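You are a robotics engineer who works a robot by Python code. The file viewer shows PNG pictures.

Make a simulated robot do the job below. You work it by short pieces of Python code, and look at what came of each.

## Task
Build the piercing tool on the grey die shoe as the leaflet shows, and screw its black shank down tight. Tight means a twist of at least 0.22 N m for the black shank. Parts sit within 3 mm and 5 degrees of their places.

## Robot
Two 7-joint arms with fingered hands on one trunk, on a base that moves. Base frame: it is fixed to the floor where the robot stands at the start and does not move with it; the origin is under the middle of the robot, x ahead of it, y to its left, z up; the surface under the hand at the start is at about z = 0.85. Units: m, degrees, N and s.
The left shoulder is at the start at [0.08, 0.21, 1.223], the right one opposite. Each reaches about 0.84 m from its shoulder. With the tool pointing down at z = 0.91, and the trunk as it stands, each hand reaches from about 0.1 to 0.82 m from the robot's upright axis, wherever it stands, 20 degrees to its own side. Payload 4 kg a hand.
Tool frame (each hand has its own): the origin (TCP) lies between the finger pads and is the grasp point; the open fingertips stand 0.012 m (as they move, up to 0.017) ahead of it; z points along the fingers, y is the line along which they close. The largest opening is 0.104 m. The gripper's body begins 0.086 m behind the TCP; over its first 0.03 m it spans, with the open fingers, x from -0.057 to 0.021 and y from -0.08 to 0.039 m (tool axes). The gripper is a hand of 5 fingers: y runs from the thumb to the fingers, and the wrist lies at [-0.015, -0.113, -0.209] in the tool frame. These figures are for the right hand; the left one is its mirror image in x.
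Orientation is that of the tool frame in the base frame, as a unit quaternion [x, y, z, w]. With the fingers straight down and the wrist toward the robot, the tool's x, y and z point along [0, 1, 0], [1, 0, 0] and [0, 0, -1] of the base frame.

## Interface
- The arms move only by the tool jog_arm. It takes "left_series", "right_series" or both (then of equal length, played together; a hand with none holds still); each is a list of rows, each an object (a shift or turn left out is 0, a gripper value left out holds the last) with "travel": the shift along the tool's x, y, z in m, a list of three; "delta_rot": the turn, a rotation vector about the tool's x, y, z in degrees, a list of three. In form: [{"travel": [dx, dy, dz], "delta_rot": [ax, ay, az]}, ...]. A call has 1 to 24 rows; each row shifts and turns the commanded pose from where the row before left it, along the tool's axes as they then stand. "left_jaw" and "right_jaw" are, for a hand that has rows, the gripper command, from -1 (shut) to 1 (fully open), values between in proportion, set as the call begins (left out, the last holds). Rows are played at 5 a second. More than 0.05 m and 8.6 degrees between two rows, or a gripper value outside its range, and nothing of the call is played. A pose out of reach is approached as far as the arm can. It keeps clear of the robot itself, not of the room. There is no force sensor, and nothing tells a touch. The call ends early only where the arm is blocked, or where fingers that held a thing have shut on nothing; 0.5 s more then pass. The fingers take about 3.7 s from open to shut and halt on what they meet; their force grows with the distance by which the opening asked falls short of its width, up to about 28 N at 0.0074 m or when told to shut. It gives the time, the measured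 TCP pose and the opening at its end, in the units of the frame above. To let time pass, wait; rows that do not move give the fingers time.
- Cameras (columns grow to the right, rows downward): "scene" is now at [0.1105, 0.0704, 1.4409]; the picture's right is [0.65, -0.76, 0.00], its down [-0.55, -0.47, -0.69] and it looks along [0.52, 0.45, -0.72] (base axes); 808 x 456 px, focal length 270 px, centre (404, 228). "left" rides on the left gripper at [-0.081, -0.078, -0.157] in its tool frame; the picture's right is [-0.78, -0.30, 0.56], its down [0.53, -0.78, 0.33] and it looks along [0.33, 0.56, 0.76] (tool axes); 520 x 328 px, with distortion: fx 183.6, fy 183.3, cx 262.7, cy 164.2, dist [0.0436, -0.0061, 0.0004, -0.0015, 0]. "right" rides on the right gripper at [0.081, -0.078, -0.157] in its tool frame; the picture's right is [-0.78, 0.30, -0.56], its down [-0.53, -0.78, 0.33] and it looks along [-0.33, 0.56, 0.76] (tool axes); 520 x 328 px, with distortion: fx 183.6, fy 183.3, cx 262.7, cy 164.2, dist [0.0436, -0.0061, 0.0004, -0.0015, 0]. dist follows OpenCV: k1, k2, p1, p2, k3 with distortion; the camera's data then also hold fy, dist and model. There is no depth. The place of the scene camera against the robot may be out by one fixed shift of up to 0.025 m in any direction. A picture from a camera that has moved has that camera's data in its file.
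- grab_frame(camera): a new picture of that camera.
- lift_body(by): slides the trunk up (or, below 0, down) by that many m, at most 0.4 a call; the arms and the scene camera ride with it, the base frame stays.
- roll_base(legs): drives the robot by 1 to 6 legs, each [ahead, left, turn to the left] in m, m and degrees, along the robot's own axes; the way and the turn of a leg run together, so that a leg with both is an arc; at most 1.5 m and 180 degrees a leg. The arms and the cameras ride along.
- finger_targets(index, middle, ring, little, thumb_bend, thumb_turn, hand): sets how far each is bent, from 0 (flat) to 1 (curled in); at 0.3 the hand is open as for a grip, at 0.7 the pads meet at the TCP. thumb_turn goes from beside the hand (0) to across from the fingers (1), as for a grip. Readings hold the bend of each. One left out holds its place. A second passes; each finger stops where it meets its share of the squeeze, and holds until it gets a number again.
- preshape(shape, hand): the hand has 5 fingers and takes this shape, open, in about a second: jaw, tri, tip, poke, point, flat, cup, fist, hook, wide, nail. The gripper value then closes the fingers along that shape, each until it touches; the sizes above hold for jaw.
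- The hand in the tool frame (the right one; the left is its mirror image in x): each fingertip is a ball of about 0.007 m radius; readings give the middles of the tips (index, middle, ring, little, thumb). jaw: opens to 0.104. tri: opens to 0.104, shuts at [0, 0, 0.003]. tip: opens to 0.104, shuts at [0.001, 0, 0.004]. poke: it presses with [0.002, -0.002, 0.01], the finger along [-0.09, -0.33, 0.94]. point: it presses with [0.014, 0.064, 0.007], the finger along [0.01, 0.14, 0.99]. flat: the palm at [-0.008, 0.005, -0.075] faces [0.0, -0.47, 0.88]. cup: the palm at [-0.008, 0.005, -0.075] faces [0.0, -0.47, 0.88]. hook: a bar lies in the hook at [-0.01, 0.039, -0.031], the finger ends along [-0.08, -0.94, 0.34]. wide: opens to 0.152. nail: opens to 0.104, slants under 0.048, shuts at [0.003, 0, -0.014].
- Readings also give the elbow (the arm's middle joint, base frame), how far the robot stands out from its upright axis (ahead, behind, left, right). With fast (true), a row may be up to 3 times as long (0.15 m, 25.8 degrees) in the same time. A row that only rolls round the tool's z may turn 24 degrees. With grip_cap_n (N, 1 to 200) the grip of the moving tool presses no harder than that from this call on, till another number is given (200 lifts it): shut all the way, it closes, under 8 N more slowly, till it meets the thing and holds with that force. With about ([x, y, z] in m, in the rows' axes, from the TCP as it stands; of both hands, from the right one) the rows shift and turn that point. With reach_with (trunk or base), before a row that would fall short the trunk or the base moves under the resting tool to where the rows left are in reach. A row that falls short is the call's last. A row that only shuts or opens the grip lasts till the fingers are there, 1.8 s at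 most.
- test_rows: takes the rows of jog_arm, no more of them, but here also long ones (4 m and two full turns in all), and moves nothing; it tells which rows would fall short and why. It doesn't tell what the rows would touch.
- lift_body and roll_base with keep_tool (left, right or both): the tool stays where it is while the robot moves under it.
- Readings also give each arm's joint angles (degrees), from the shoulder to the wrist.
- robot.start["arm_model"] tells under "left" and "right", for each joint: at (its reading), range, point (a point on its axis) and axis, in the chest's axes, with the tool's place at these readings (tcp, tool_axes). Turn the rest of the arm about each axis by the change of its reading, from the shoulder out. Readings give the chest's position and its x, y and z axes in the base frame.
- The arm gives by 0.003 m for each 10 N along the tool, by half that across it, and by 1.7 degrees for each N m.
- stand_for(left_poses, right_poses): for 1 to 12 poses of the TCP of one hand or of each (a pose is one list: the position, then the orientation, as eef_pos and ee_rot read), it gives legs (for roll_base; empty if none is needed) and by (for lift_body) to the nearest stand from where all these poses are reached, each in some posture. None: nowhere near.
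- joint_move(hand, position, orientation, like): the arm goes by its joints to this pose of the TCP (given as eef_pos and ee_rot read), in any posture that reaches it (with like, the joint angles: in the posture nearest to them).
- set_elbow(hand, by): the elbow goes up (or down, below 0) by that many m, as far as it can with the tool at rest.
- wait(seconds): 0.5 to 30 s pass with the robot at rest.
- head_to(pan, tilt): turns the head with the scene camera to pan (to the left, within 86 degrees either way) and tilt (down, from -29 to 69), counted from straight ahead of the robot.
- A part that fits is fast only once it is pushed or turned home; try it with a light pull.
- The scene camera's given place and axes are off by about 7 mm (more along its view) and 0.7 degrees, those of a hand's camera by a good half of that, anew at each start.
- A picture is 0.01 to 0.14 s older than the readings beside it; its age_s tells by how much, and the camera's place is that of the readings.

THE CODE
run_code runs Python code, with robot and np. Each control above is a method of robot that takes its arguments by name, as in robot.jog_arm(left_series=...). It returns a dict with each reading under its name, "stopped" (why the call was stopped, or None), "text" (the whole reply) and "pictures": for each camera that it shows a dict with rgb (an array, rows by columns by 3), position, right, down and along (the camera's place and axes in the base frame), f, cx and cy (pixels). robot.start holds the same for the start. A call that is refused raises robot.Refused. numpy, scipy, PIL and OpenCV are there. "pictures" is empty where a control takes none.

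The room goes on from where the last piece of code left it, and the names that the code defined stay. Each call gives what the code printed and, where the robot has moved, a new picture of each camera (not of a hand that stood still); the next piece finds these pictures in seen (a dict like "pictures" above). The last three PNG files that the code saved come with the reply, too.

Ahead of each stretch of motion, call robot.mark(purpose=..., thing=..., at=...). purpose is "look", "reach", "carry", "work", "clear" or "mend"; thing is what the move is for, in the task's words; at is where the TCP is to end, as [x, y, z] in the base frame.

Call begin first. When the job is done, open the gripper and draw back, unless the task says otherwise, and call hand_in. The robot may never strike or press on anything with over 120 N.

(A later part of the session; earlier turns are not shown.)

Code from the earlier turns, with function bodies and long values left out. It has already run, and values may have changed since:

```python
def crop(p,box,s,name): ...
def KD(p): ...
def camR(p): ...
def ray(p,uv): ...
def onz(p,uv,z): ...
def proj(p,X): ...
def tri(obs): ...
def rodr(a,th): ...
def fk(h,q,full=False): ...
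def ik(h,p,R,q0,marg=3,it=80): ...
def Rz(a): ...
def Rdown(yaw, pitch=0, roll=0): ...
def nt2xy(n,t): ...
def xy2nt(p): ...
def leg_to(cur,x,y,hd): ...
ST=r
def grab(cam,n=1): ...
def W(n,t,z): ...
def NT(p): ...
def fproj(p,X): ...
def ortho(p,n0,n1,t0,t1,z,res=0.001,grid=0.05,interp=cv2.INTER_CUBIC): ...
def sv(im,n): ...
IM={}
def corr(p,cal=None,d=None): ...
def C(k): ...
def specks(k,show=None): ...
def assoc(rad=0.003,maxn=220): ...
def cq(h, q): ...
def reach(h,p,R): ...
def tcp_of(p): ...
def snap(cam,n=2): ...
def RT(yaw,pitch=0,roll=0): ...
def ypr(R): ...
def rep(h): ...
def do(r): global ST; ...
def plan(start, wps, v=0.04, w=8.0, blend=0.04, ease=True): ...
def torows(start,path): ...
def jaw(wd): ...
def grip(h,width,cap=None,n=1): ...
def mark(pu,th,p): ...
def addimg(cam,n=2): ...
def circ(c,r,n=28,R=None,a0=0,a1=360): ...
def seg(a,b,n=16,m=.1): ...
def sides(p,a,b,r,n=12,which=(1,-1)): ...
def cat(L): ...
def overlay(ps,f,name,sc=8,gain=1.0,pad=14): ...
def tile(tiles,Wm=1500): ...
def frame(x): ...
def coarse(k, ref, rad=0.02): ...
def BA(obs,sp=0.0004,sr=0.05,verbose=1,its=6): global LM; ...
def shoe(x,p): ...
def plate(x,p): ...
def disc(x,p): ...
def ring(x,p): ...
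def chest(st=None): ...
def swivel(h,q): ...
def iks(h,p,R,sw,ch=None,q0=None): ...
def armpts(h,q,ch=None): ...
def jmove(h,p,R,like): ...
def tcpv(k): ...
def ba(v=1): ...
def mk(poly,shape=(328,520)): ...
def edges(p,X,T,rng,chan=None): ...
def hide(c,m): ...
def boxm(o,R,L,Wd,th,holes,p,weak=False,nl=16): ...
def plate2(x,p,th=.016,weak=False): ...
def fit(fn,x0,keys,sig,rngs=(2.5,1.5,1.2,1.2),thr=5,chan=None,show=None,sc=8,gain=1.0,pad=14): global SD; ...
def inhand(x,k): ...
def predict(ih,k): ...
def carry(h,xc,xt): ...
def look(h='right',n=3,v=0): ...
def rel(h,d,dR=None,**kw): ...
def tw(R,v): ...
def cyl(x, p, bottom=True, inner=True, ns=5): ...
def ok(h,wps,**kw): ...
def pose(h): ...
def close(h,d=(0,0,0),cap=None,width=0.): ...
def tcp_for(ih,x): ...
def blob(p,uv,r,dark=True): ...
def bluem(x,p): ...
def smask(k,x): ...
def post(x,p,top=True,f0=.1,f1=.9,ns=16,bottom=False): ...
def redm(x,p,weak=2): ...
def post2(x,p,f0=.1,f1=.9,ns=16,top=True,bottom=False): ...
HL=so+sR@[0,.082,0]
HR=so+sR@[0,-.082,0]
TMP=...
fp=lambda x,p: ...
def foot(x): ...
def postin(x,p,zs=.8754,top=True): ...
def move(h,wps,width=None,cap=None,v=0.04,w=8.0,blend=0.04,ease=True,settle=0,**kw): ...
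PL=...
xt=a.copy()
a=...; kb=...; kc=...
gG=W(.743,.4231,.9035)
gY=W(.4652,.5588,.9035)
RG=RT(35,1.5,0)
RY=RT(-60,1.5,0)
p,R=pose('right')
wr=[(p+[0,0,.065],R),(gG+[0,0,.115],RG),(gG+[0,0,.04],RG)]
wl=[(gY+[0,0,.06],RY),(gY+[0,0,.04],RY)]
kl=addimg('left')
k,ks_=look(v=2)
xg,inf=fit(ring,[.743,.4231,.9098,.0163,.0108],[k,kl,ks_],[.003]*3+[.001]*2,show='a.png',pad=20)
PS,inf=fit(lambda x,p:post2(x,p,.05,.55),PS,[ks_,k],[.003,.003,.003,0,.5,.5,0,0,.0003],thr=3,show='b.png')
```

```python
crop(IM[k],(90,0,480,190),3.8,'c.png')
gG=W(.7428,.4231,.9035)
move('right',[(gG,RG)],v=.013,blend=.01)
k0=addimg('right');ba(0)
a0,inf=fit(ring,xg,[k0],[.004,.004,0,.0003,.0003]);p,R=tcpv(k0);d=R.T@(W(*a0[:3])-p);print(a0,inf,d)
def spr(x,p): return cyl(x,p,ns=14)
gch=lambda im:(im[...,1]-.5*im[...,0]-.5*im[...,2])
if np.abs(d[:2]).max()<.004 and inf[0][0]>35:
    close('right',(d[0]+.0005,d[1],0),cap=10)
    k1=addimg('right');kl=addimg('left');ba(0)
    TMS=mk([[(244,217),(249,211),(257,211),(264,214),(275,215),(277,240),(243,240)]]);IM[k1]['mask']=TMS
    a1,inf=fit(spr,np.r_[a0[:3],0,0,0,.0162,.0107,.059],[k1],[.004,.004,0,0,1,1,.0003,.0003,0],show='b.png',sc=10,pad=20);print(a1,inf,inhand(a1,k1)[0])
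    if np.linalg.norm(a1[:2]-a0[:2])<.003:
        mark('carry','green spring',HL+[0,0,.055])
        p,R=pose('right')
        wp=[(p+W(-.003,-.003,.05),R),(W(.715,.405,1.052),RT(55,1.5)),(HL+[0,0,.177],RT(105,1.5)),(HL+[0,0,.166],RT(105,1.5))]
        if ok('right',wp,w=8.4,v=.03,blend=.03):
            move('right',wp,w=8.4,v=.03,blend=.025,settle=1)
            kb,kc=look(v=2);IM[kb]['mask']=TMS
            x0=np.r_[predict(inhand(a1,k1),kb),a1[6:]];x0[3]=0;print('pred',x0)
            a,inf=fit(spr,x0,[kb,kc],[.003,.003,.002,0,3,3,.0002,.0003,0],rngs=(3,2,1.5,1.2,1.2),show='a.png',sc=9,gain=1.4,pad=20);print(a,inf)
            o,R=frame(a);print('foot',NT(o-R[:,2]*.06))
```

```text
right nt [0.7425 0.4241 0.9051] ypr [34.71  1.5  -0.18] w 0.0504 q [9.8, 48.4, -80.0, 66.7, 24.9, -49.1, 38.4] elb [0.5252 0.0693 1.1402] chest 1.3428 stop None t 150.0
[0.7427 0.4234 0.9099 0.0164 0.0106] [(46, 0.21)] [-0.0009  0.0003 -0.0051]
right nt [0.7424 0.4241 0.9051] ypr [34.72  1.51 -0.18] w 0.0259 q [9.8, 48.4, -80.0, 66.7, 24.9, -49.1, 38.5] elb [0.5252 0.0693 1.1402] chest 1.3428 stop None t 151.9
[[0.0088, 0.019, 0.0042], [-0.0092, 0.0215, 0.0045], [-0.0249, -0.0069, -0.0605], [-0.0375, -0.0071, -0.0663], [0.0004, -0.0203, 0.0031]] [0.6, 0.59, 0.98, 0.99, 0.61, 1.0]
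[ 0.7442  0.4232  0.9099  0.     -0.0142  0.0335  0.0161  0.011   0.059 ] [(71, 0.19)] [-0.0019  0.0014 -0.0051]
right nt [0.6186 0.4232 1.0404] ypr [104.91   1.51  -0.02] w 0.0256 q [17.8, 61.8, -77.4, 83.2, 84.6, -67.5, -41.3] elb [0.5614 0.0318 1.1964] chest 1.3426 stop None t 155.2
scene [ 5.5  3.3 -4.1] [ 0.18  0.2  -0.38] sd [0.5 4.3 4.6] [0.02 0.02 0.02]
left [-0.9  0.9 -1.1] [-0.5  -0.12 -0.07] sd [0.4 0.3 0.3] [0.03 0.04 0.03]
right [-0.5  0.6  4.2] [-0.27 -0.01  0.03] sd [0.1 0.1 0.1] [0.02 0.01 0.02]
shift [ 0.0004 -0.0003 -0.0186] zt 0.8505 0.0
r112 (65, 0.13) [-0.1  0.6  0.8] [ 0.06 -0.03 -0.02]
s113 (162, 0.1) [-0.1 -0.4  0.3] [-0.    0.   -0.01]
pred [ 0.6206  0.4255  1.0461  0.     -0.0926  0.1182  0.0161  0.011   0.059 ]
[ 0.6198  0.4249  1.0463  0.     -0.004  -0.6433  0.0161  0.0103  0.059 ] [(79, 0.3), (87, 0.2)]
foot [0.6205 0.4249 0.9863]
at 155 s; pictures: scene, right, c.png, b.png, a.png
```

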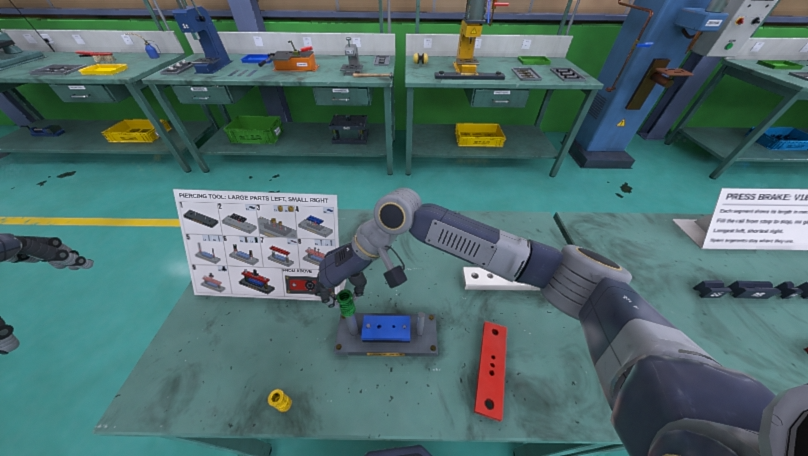

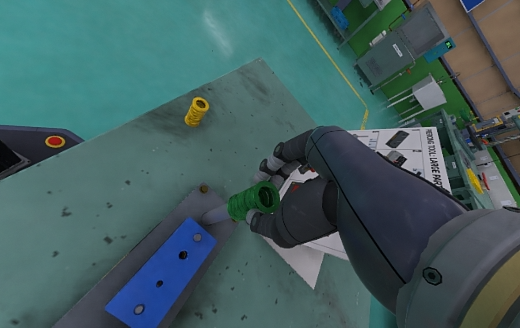

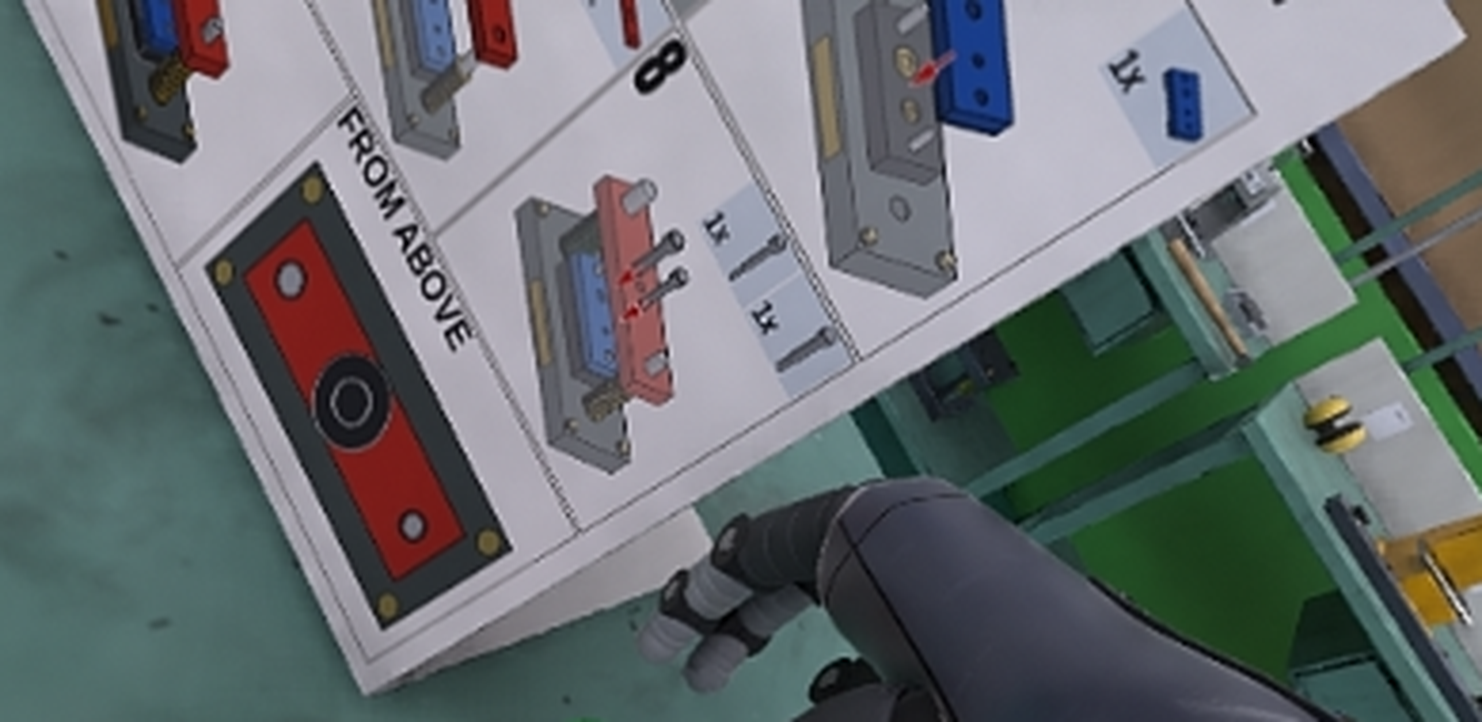

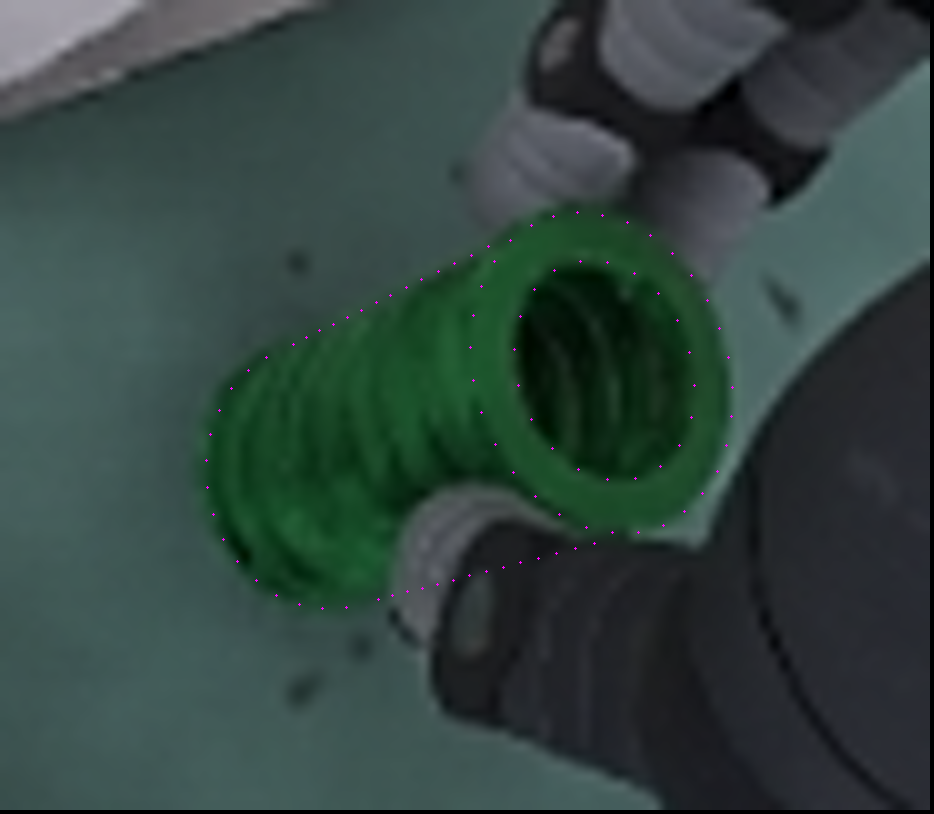

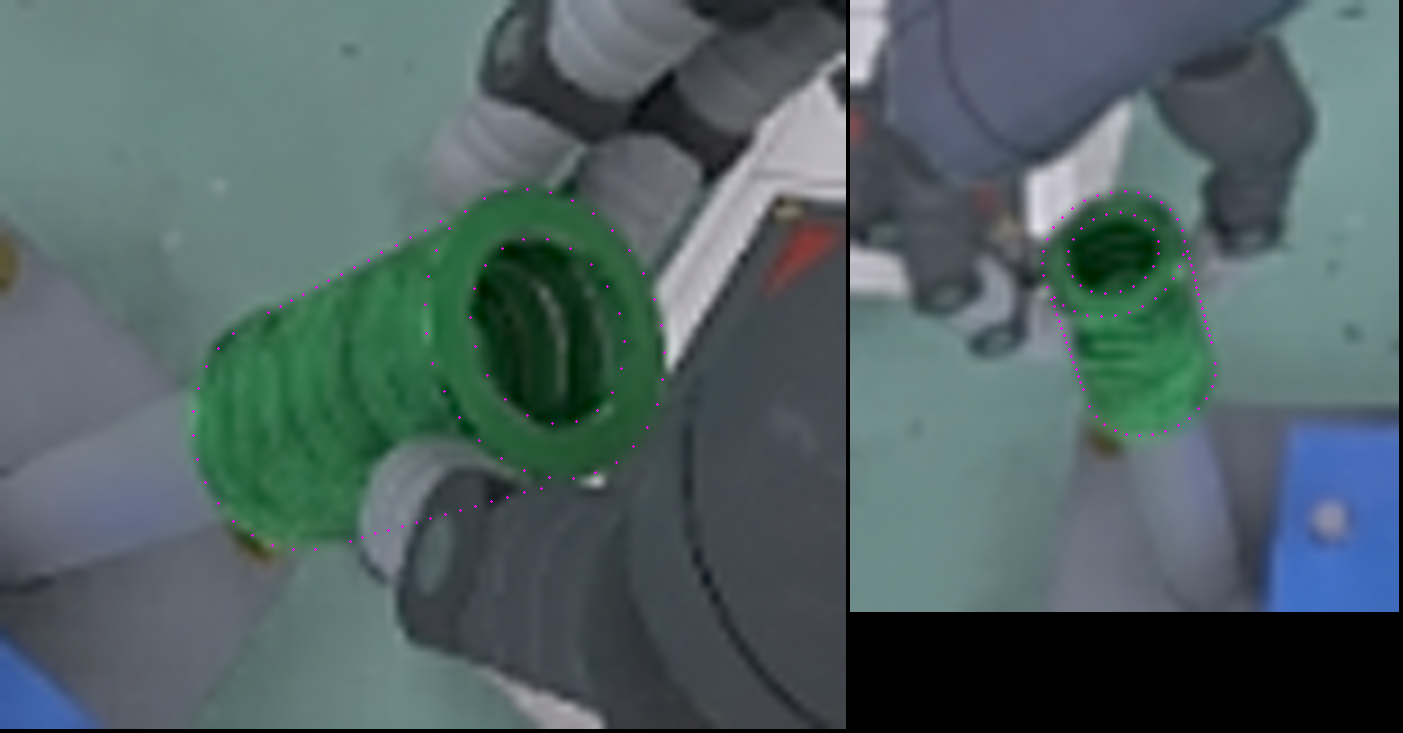

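```python
xt=np.r_[.6192,.4254,a[2]-.003,0,0,0,a[6:]];ac=a.copy();ac[5]=-.4;ac[0]+=.0002
p,R=carry('right',ac,xt)
move('right',[(p,R),(p-[0,0,.012],R)],v=.0025,blend=.001,ease=False)
xt[2]-=.012
kb,kc=look();IM[kb]['mask']=TMS
a,inf=fit(spr,xt,[kb,kc],[.003,.003,.003,0,3,3,0,.0003,0],rngs=(3,2,1.5,1.2),show='a.png',sc=7,gain=1.4,pad=20);print(a,inf,xt[2],inhand(a,kb)[0])
if abs(a[2]-xt[2])<.002 and np.abs(a[4:6]).max()<2.5:
    rel('right',[(.6193-a[0])*.6,(.4255-a[1])*.6,-.045],v=.008)
    xt[2]-=.045
    kb,kc=look();IM[kb]['mask']=TMS
    a,inf=fit(spr,xt,[kb,kc],[.003,.003,.003,0,3,3,0,.0003,0],rngs=(3,2,1.5,1.2),show='a.png',sc=7,gain=1.4,pad=20);print(a,inf,xt[2],inhand(a,kb)[0])
    if abs(a[2]-xt[2])<.0025:
        rel('right',[(.6193-a[0])*.6,(.4255-a[1])*.6,.9362-a[2]],v=.008)
        xt[2]=.9362
        kl=addimg('left');kb,kc=look();IM[kb]['mask']=TMS
        a,inf=fit(lambda x,p:cyl(x,p,inner=False,ns=14),xt,[kb,kc,kl],[.003,.003,.003,0,3,3,0,0,0],rngs=(2,1.5,1.2),show='a.png',sc=7,gain=1.4,pad=20);print(a,inf,xt[2],inhand(a,kb)[0])
```

```text
right nt [0.6174 0.4235 1.0268] ypr [104.82   1.63   0.49] w 0.0256 q [17.6, 60.2, -78.0, 81.8, 84.1, -66.7, -42.6] elb [0.5573 0.033  1.191 ] chest 1.3426 stop None t 156.9
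[ 0.6188  0.4256  1.0319  0.      0.645  -0.1841  0.0161  0.0102  0.059 ] [(76, 0.34), (91, 0.23)] 1.0312838586600406 [-0.0011  0.0011 -0.0053]
right nt [0.6186 0.4248 0.9806] ypr [104.85   1.62   0.46] w 0.0256 q [17.5, 56.1, -80.8, 77.7, 82.6, -62.5, -47.4] elb [0.5457 0.0352 1.1736] chest 1.343 stop None t 158.6
[ 0.6197  0.4263  0.9864  0.     -0.2115  0.5232  0.0161  0.0104  0.059 ] [(80, 0.27), (89, 0.31)] 0.9862838586600405 [-0.0013  0.0013 -0.0051]
right nt [0.6181 0.4239 0.9314] ypr [104.76   1.65   0.53] w 0.0257 q [16.9, 51.6, -83.0, 72.2, 82.0, -58.3, -53.4] elb [0.5351 0.0391 1.1526] chest 1.343 stop None t 160.5
[ 0.6195  0.4255  0.9367  0.     -0.1769  0.5998  0.0161  0.0103  0.059 ] [(47, 0.42), (54, 0.25), (49, 0.37)] 0.9362 [-0.0015  0.0016 -0.0054]
at 161 s; pictures: scene, right, a.png
```

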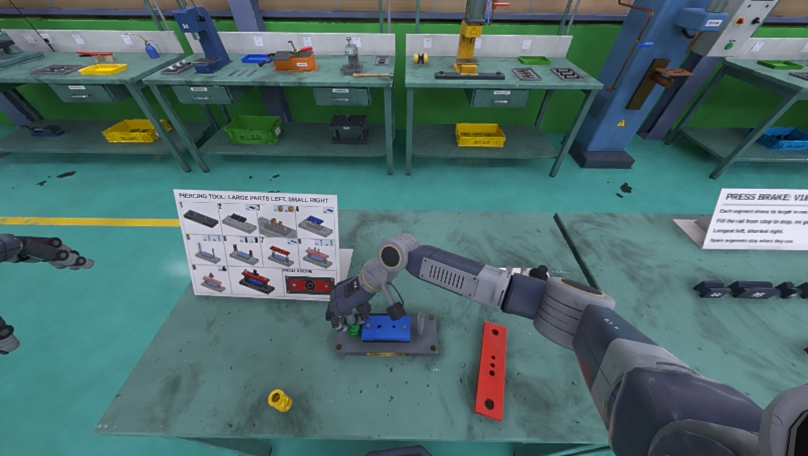

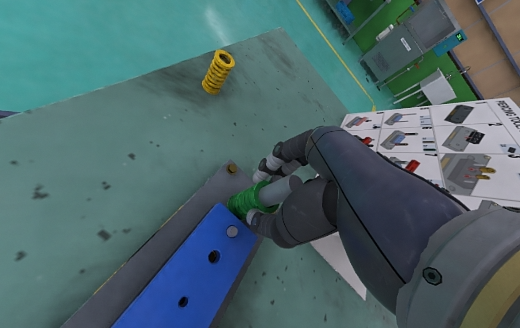

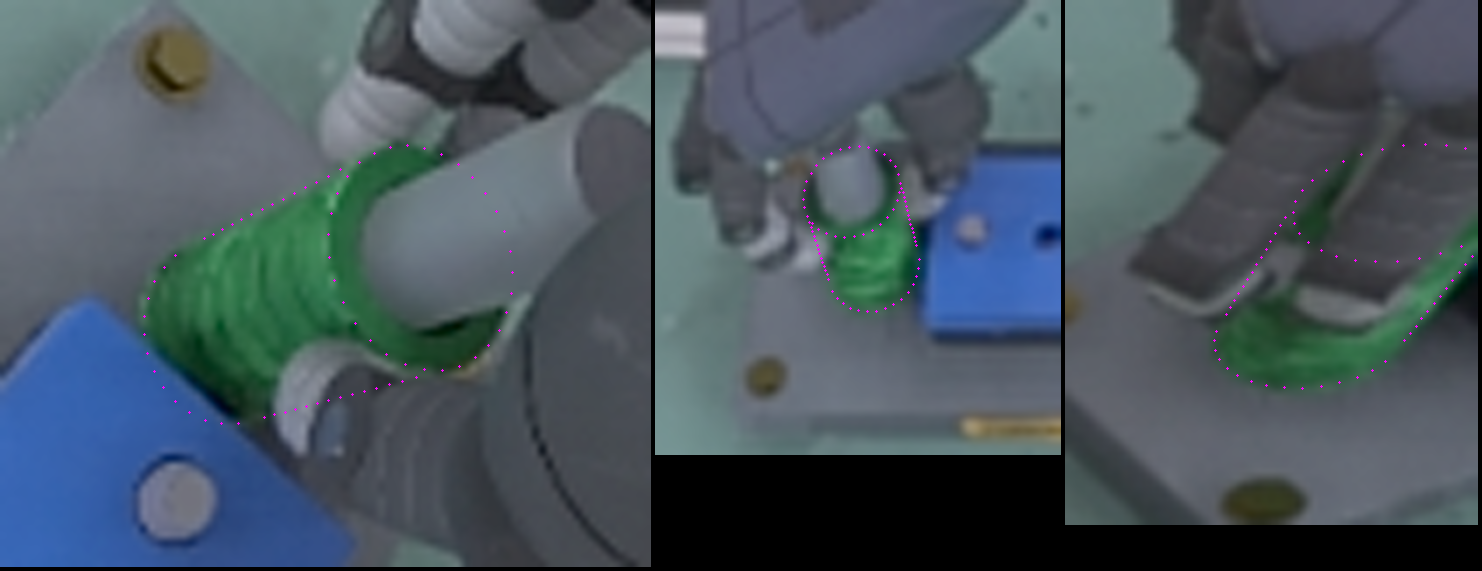

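```python
mark('clear','green spring',HL+[0,0,.14])
grip('right',.046)
p,R=pose('right')
gR=W(.5484,.0912,.864);RR_=RT(73.55,.5,0)
move('right',[(p+[0,0,.085],R)],v=.025)
mark('reach','red top plate',gR)
wp=[(W(.56,.17,1.02),RT(80)),(gR+[0,0,.07],RR_)]
if ok('right',wp,w=8.4,v=.04):
    move('right',wp,w=8.4,v=.04,width=.078,cap=28,blend=.03)
kl=addimg('left');k,ks_=look(v=2)
qb,e=iks('left',gY+[0,0,.06],RY,20);qa=np.array(ST['left_joint angles']);print(qb,e)
for f_ in np.linspace(0,1,7):
    a=armpts('left',qa+(qb-qa)*f_);print(a[0],np.round(a[1]),a[2][1:].ravel())
crop(IM[ks_],(320,290,460,370),9,'a.png')
```

```text
right nt [0.6179 0.4242 0.9313] ypr [104.83   1.68   0.44] w 0.0455 q [16.9, 51.6, -83.0, 72.2, 81.9, -58.2, -53.4] elb [0.5352 0.0409 1.1548] chest 1.343 stop None t 162.0
[[0.0095, 0.0283, 0.0044], [-0.0097, 0.0301, 0.0044], [-0.0254, -0.006, -0.0561], [-0.0362, -0.008, -0.0647], [0.0, -0.0312, 0.0029]] [0.53, 0.53, 0.95, 0.98, 0.52, 1.0]
right nt [0.6176 0.4247 1.0159] ypr [104.88   1.66   0.51] w 0.0455 q [17.8, 59.5, -79.2, 81.2, 84.0, -65.3, -43.6] elb [0.5543 0.0329 1.1869] chest 1.3432 stop None t 163.6
right nt [0.5506 0.0899 0.9314] ypr [73.63  0.73 -0.  ] w 0.0782 q [101.7, 59.1, -117.2, 106.3, 86.3, -55.5, -64.7] elb [ 0.2634 -0.159   1.1956] chest 1.3428 stop None t 166.7
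scene [ 5.5  3.  -4.5] [ 0.18  0.2  -0.39] sd [0.5 4.1 4.4] [0.02 0.02 0.02]
left [-0.7  1.  -0.9] [-0.49 -0.11 -0.08] sd [0.4 0.3 0.3] [0.03 0.04 0.03]
right [-0.5  0.6  4.2] [-0.28 -0.01  0.02] sd [0.1 0.1 0.1] [0.02 0.01 0.02]
shift [ 0.0005 -0.0003 -0.019 ] zt 0.8505 0.0
r122 (72, 0.16) [-0.3 -0.2  0.1] [-0.01 -0.02  0.02]
s123 (244, 0.14) [ 0.  -0.4  0.2] [0.   0.01 0.  ]
[ -38.9858  -17.3734   64.3917  116.0984   55.8088 -101.3756  -75.6022] 2.133842200765424e-09
[0.5058 0.7658 1.2225] [7. 0. 0.] [0.1867 0.7755 1.2114 0.3913 0.7672 1.4317]
[0.469  0.7649 1.1432] [ 0. -8. -0.] [0.1572 0.7444 1.177  0.3876 0.7799 1.3669]
[0.4379 0.742  1.0756] [-10. -14.  -3.] [0.137  0.7071 1.1459 0.3824 0.7777 1.3048]
[0.4195 0.703  1.0225] [-22. -15.  -7.] [0.1276 0.6664 1.1183 0.3803 0.7616 1.2504]
[0.4177 0.6549 0.9856] [-35. -11.  -9.] [0.1292 0.6251 1.0945 0.3851 0.735  1.2079]
[0.4336 0.6048 0.9659] [-47.  -5.  -7.] [0.1419 0.5861 1.0748 0.3982 0.7025 1.1805]
[0.4652 0.5588 0.9635] [-60.   2.  -0.] [0.1647 0.5521 1.0596 0.4188 0.6692 1.1697]
at 167 s; pictures: scene, right, a.png
```

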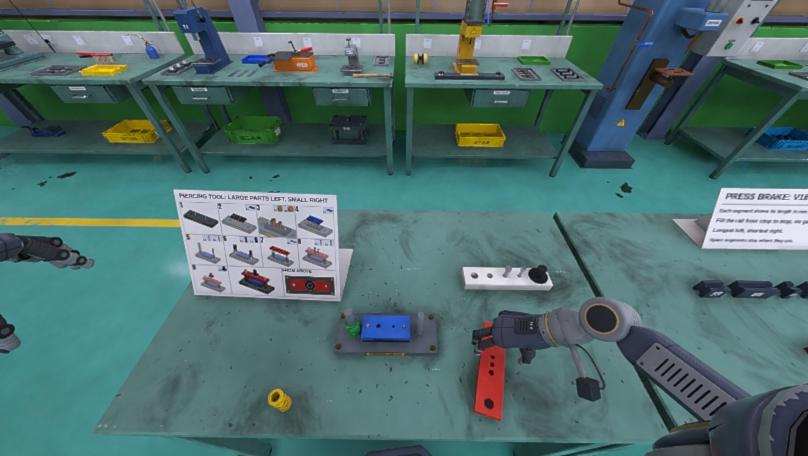

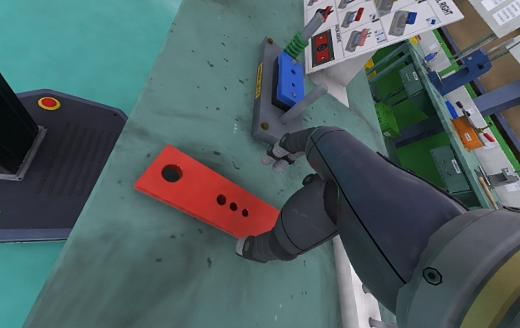

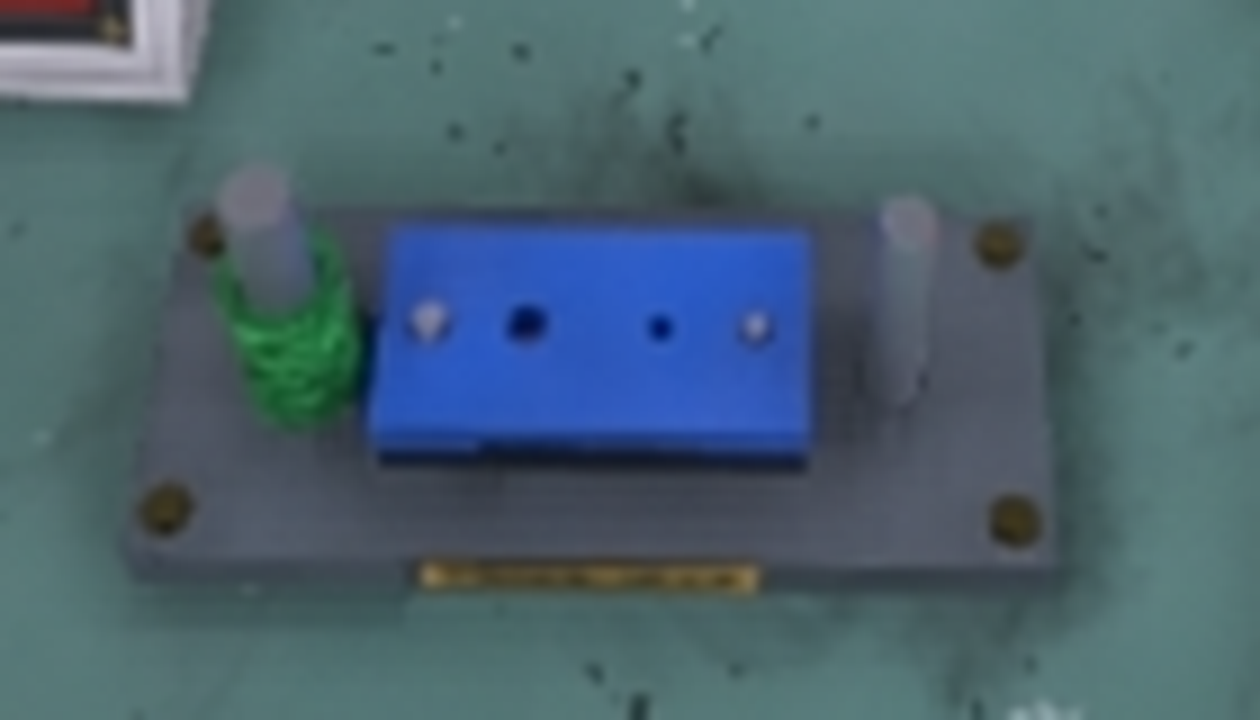

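```python
PS,inf=fit(lambda x,p:post2(x,p,.05,.7),np.r_[PS[:8],.0066],[ks_,k],[.003,.003,.003,0,1,1,0,0,.0003],thr=3,show='b.png');print('small',PS,inf)
PL,inf=fit(lambda x,p:post2(x,p,.05,.3),np.r_[PL[:8],.0086],[ks_,k,kl],[.003,.003,.003,0,1,1,0,0,.0003],thr=3);print('large',PL,inf)
mark('reach','yellow spring',gY)
do(robot.preshape(shape='tri',hand='left'))
qb,e=iks('left',gY+[0,0,.07],RY,20)
jmove('left',gY+[0,0,.07],RY,qb)
kl,ks_=look('left',v=2)
xy,inf=fit(ring,[.4652,.5588,.9099,.0146,.0087],[kl],[.003,.003,0]+[.001]*2,show='a.png',pad=20);print(xy,inf,ST['left_fingertips'])
print(ok('left',[(gY,RY),(gY+[0,0,.06],RY),(W(.52,.42,1.05),RT(-75)),(HR+[0,0,.17],RT(-100)),(HR+[0,0,.05],RT(-100))],w=8.4,v=.03))
```

```text
small [ 0.6201  0.2617  0.9702  0.     -0.4899  0.2279  0.0081  0.1133  0.0067] [(61, 0.29), (63, 0.19)]
large [ 0.619   0.4255  0.9783  0.      0.0854 -0.2355  0.0101  0.1232  0.0088] [(64, 0.11), (57, 0.1), (28, 0.13)]
left nt [0.4658 0.5582 0.9731] ypr [-60.04   1.69   0.  ] w 0.1021 q [-46.5, -21.4, 68.9, 118.0, 59.7, -99.0, -71.3] elb [0.1599 0.5782 1.0651] chest 1.3419 stop None t 170.1
scene [ 5.4  3.2 -4.5] [ 0.17  0.2  -0.39] sd [0.5 4.1 4.4] [0.02 0.02 0.02]
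left [-1.1  1.1 -0.9] [-0.51 -0.1  -0.08] sd [0.3 0.2 0.3] [0.03 0.03 0.02]
right [-0.5  0.5  4.1] [-0.27 -0.01  0.02] sd [0.1 0.1 0.1] [0.01 0.01 0.02]
shift [ 0.0006 -0.0003 -0.0188] zt 0.8505 0.0
l124 (50, 0.16) [0.9 0.6 0.2] [ 0.05 -0.05  0.02]
s125 (239, 0.16) [ 0.1 -0.4  0.2] [ 0.    0.01 -0.  ]
[0.4651 0.5586 0.9099 0.0145 0.0082] [(46, 0.11)] [[-0.0085, 0.0577, 0.0038], [0.0091, 0.0587, 0.0042], [0.0253, -0.007, -0.0556], [0.0357, -0.0082, -0.0619], [-0.0002, -0.0601, 0.0016]]
True
at 170 s; pictures: scene, left, b.png, a.png
```

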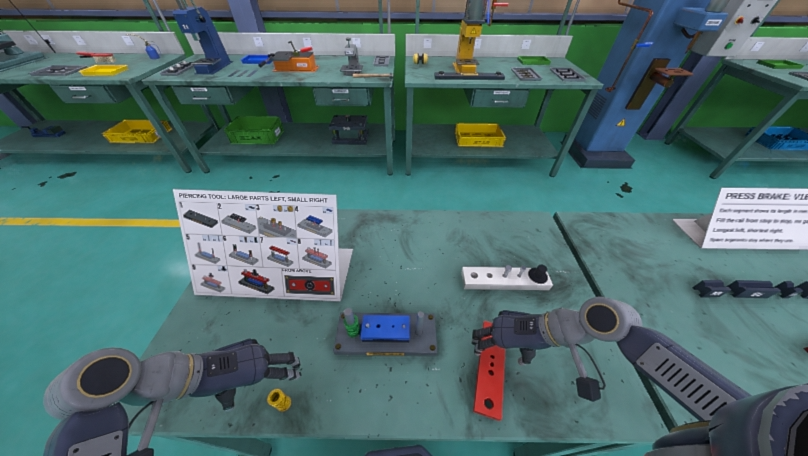

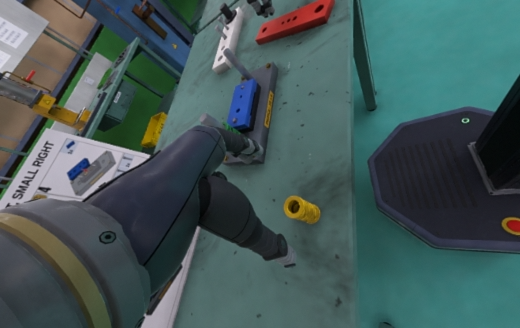

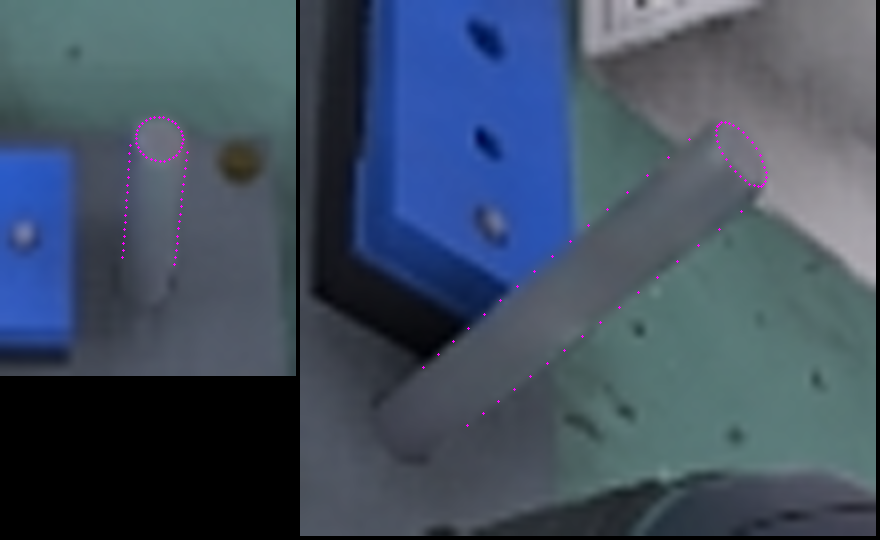

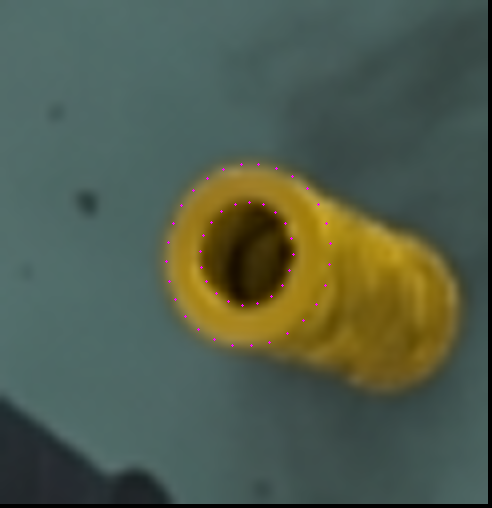

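```python
gY=W(.4651,.5586,.9035)
move('left',[(gY,RY)],v=.011,width=.05,cap=10)
k0=addimg('left');ba(0)
a0,inf=fit(ring,xy,[k0],[.004,.004,0,.0003,.0003]);p,R=tcpv(k0);d=R.T@(W(*a0[:3])-p);print(a0,inf,d)
if np.abs(d[:2]).max()<.004 and inf[0][0]>35:
    close('left',(d[0]-.001,d[1]-.0005,0),cap=10)
    k1=addimg('left');ba(0)
    TMSL=np.roll(TMS[:,::-1],(-3,6),(0,1));IM[k1]['mask']=TMSL
    a1,inf=fit(spr,np.r_[a0[:3],0,0,0,.0143,.0085,.059],[k1],[.004,.004,0,0,1,1,.0003,.0003,0],show='b.png',sc=10,pad=20);print(a1,inf,inhand(a1,k1)[0])
    if np.linalg.norm(a1[:2]-a0[:2])<.003:
        mark('carry','yellow spring',HR+[0,0,.055])
        p,R=pose('left')
        wp=[(p+[0,0,.05],R),(W(.52,.42,1.04),RT(-75,1.5)),(HR+W(-.0015,.001,.17),RT(-100,1.5)),(HR+W(-.0015,.001,.157),RT(-100,1.5))]
        if ok('left',wp,w=8.4,v=.03,blend=.03):
            move('left',wp,w=8.4,v=.03,blend=.05,settle=1)
            kr=addimg('right',3);kb,kc=look('left',v=3);IM[kb]['mask']=TMSL
            x0=np.r_[predict(inhand(a1,k1),kb),a1[6:]];x0[3]=0;print('pred',x0)
            a,inf=fit(spr,x0,[kb,kc,kr],[.003,.003,.002,0,3,3,.0002,.0003,0],rngs=(3,2,1.5,1.2,1.2),show='a.png',sc=8,gain=1.4,pad=20);print(a,inf)
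            o,R=frame(a);print('foot',NT(o-R[:,2]*.06))
```

```text
left nt [0.4639 0.5596 0.9044] ypr [-59.95   1.41   0.09] w 0.0499 q [-40.4, -25.7, 56.1, 108.2, 58.8, -85.2, -79.2] elb [0.1297 0.582  1.0775] chest 1.342 stop None t 172.7
[0.4646 0.5587 0.9099 0.0145 0.0082] [(45, 0.18)] [ 0.0002  0.0015 -0.0048]
left nt [0.4635 0.5575 0.9037] ypr [-60.     1.44   0.02] w 0.0191 q [-40.3, -25.8, 55.6, 108.3, 58.8, -84.9, -79.1] elb [0.1307 0.5812 1.0787] chest 1.342 stop None t 175.0
[[-0.008, 0.014, 0.0035], [0.0073, 0.0166, 0.004], [0.0249, -0.007, -0.06], [0.0359, -0.0081, -0.0662], [-0.0004, -0.0212, 0.0031]] [0.64, 0.62, 0.98, 0.99, 0.6, 1.0]
[ 0.4647  0.5597  0.9099  0.     -0.0081 -1.281   0.0142  0.0083  0.059 ] [(76, 0.22)] [ 0.0014 -0.0003 -0.0053]
left nt [0.6191 0.2606 1.0302] ypr [-99.67   1.51   0.19] w 0.0181 q [-34.7, 36.0, 12.4, 80.8, 32.4, -107.2, -70.1] elb [0.3966 0.4397 1.0889] chest 1.343 stop None t 179.8
scene [ 5.5  4.  -4.1] [ 0.17  0.19 -0.38] sd [0.5 4.1 4.4] [0.01 0.02 0.02]
left [-1.5  0.9 -1.5] [-0.52 -0.12 -0.07] sd [0.2 0.2 0.2] [0.02 0.03 0.02]
right [-0.5  0.5  4. ] [-0.27 -0.01  0.02] sd [0.1 0.1 0.1] [0.01 0.01 0.02]
shift [ 0.0007 -0.0005 -0.0175] zt 0.8505 0.0
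r128 (39, 0.15) [0.3 0.3 0.9] [ 0.06 -0.02 -0.  ]
l129 (49, 0.2) [-0.4  1.1  1.3] [ 0.03 -0.    0.03]
s130 (180, 0.12) [-0.  -0.4  0.2] [-0.  0. -0.]
pred [ 0.6207  0.2625  1.0362  0.     -0.8368 -1.1548  0.0142  0.0083  0.059 ]
[ 0.6204  0.2625  1.0366  0.     -0.9759 -0.6931  0.014   0.0088  0.059 ] [(77, 0.3), (79, 0.39), (70, 0.32)]
foot [0.6212 0.2615 0.9766]
at 180 s; pictures: scene, left, b.png, a.png
```

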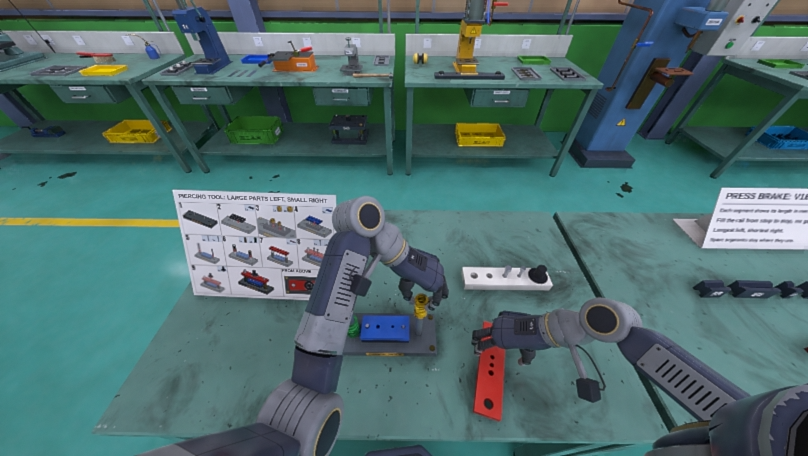

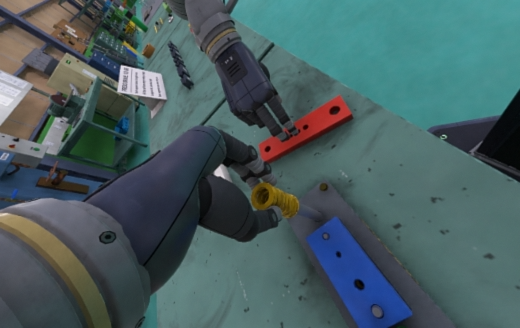

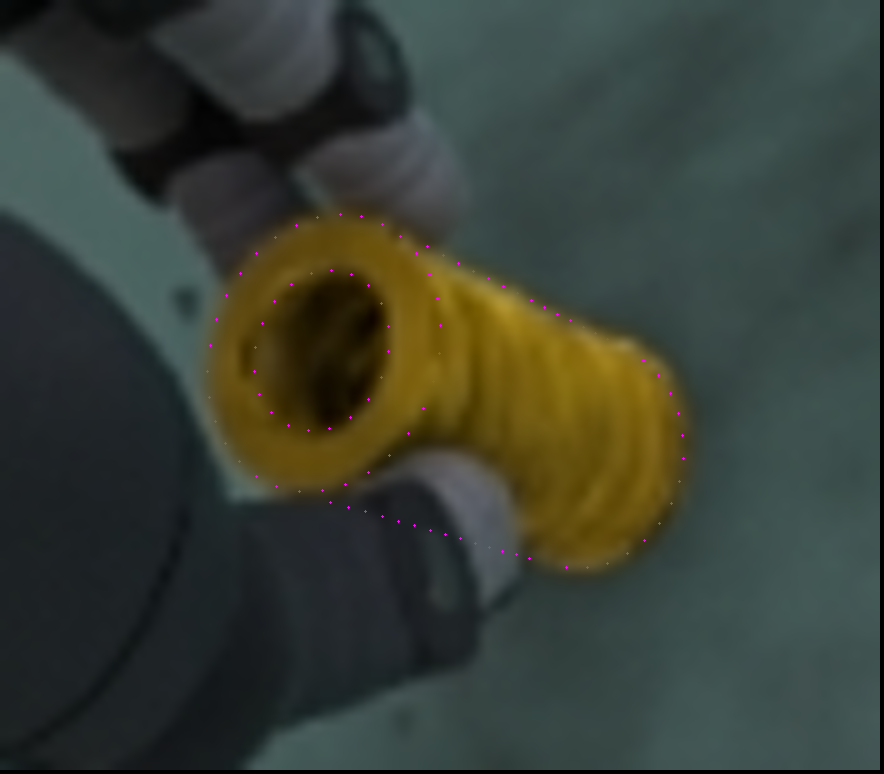

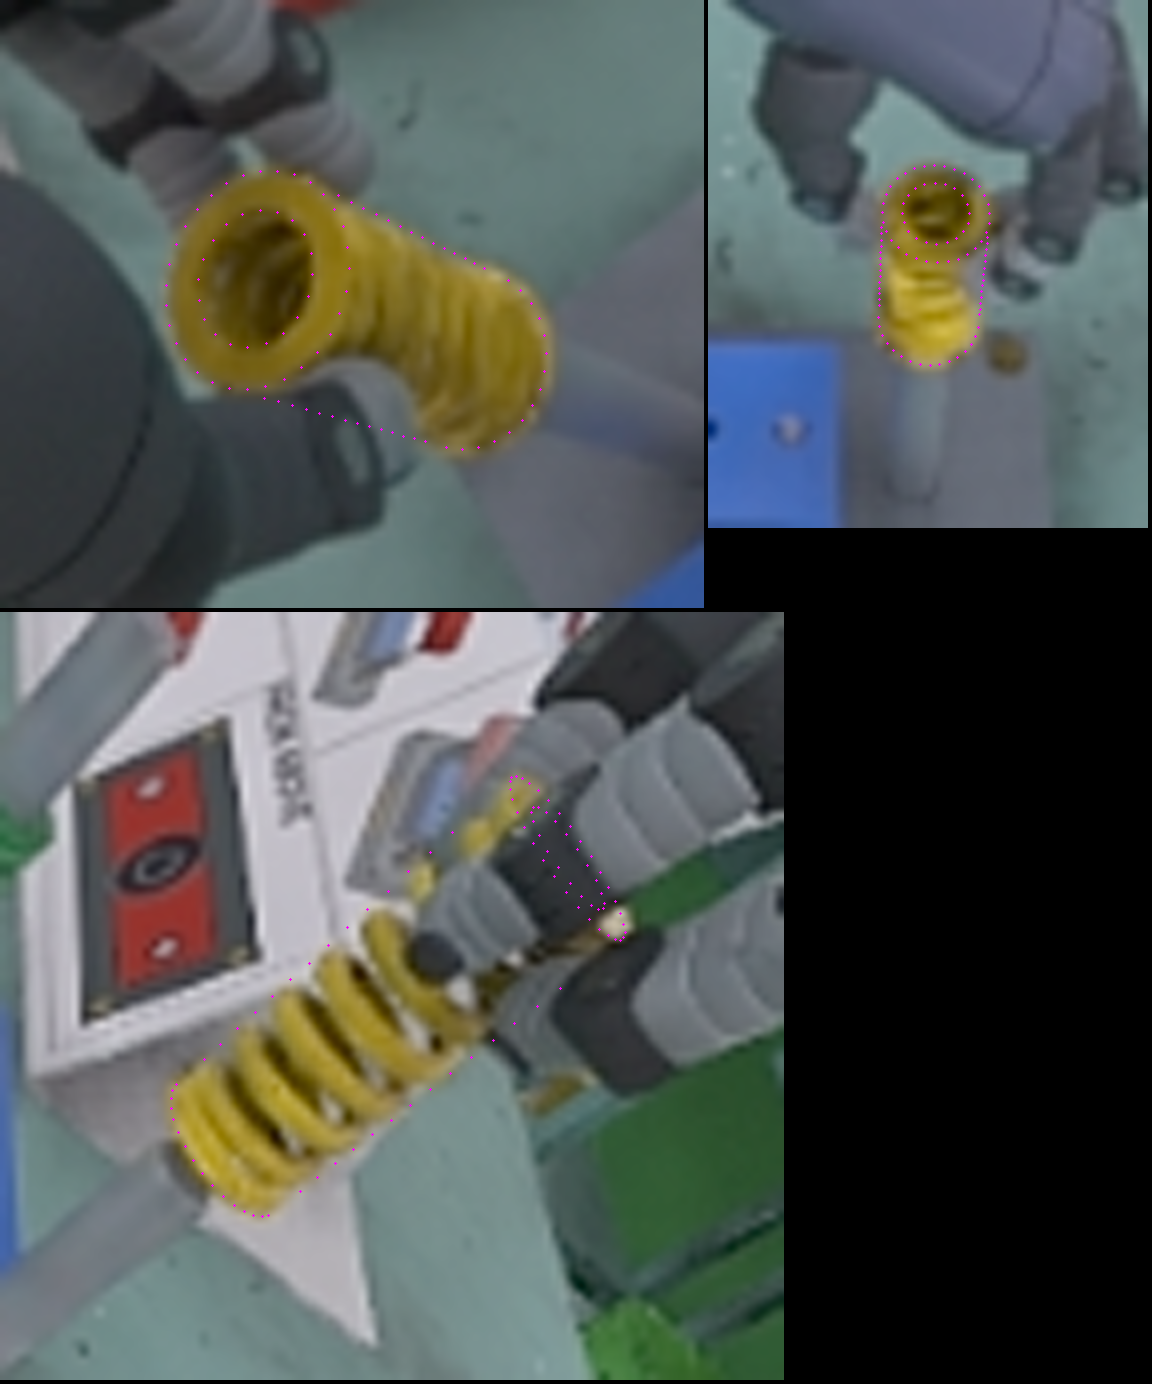

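```python
xt=np.r_[.6201,.2616,a[2]-.003,0,0,0,a[6:]]
p,R=carry('left',a,xt)
move('left',[(p,R),(p-[0,0,.012],R)],v=.0025,blend=.001,ease=False)
xt[2]-=.012
def chk(inner=True):
    global a,kb,kc,kr
    kr=addimg('right');kb,kc=look('left');IM[kb]['mask']=TMSL
    a,inf=fit(lambda x,p:cyl(x,p,inner=inner and p['cam']!='right',ns=14),xt,[kb,kc,kr],[.003,.003,.003,0,3,3,0,0,0],rngs=(3,2,1.5,1.2),show='a.png',sc=6,gain=1.4,pad=20);print(a,inf,xt[2],inhand(a,kb)[0])
chk()
if abs(a[2]-xt[2])<.002 and np.abs(a[4:6]).max()<2.5:
    rel('left',[(.6201-a[0])*.6,(.2616-a[1])*.6,-.042],v=.008)
    xt[2]-=.042;chk()
    if abs(a[2]-xt[2])<.0025:
        rel('left',[(.6201-a[0])*.6,(.2616-a[1])*.6,.9358-a[2]],v=.008)
        xt[2]=.9362;chk(False)
```

```text
left nt [0.618  0.2599 1.0159] ypr [-99.7    0.73  -1.05] w 0.018 q [-34.6, 35.4, 11.9, 78.7, 31.9, -105.8, -70.7] elb [0.3941 0.4407 1.0893] chest 1.343 stop None t 181.5
[0.6203 0.2615 1.0218 0.     0.3927 0.6043 0.014  0.0088 0.059 ] [(78, 0.28), (83, 0.31), (53, 0.32)] 1.0216142012808462 [ 0.0017 -0.001  -0.0055]
left nt [0.6196 0.2607 0.974 ] ypr [-99.64   0.72  -1.04] w 0.018 q [-34.3, 32.2, 11.6, 74.8, 31.9, -100.0, -74.6] elb [0.3823 0.4462 1.0771] chest 1.343 stop None t 183.3
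[0.6213 0.2617 0.9795 0.     0.7856 1.5884 0.014  0.0088 0.059 ] [(76, 0.2), (87, 0.33), (68, 0.38)] 0.9796142012808462 [ 0.0021 -0.0008 -0.0049]
left nt [0.6177 0.2616 0.9313] ypr [-99.7    0.86  -0.99] w 0.0181 q [-35.2, 29.6, 13.5, 70.1, 31.1, -94.2, -79.4] elb [0.3699 0.4503 1.073 ] chest 1.3433 stop None t 185.0
[ 0.6199  0.2634  0.9361  0.     -1.2689  0.68    0.014   0.0088  0.059 ] [(52, 0.22), (64, 0.39), (65, 0.3)] 0.9362 [ 0.0016 -0.0016 -0.0048]
at 185 s; pictures: scene, left, a.png
```

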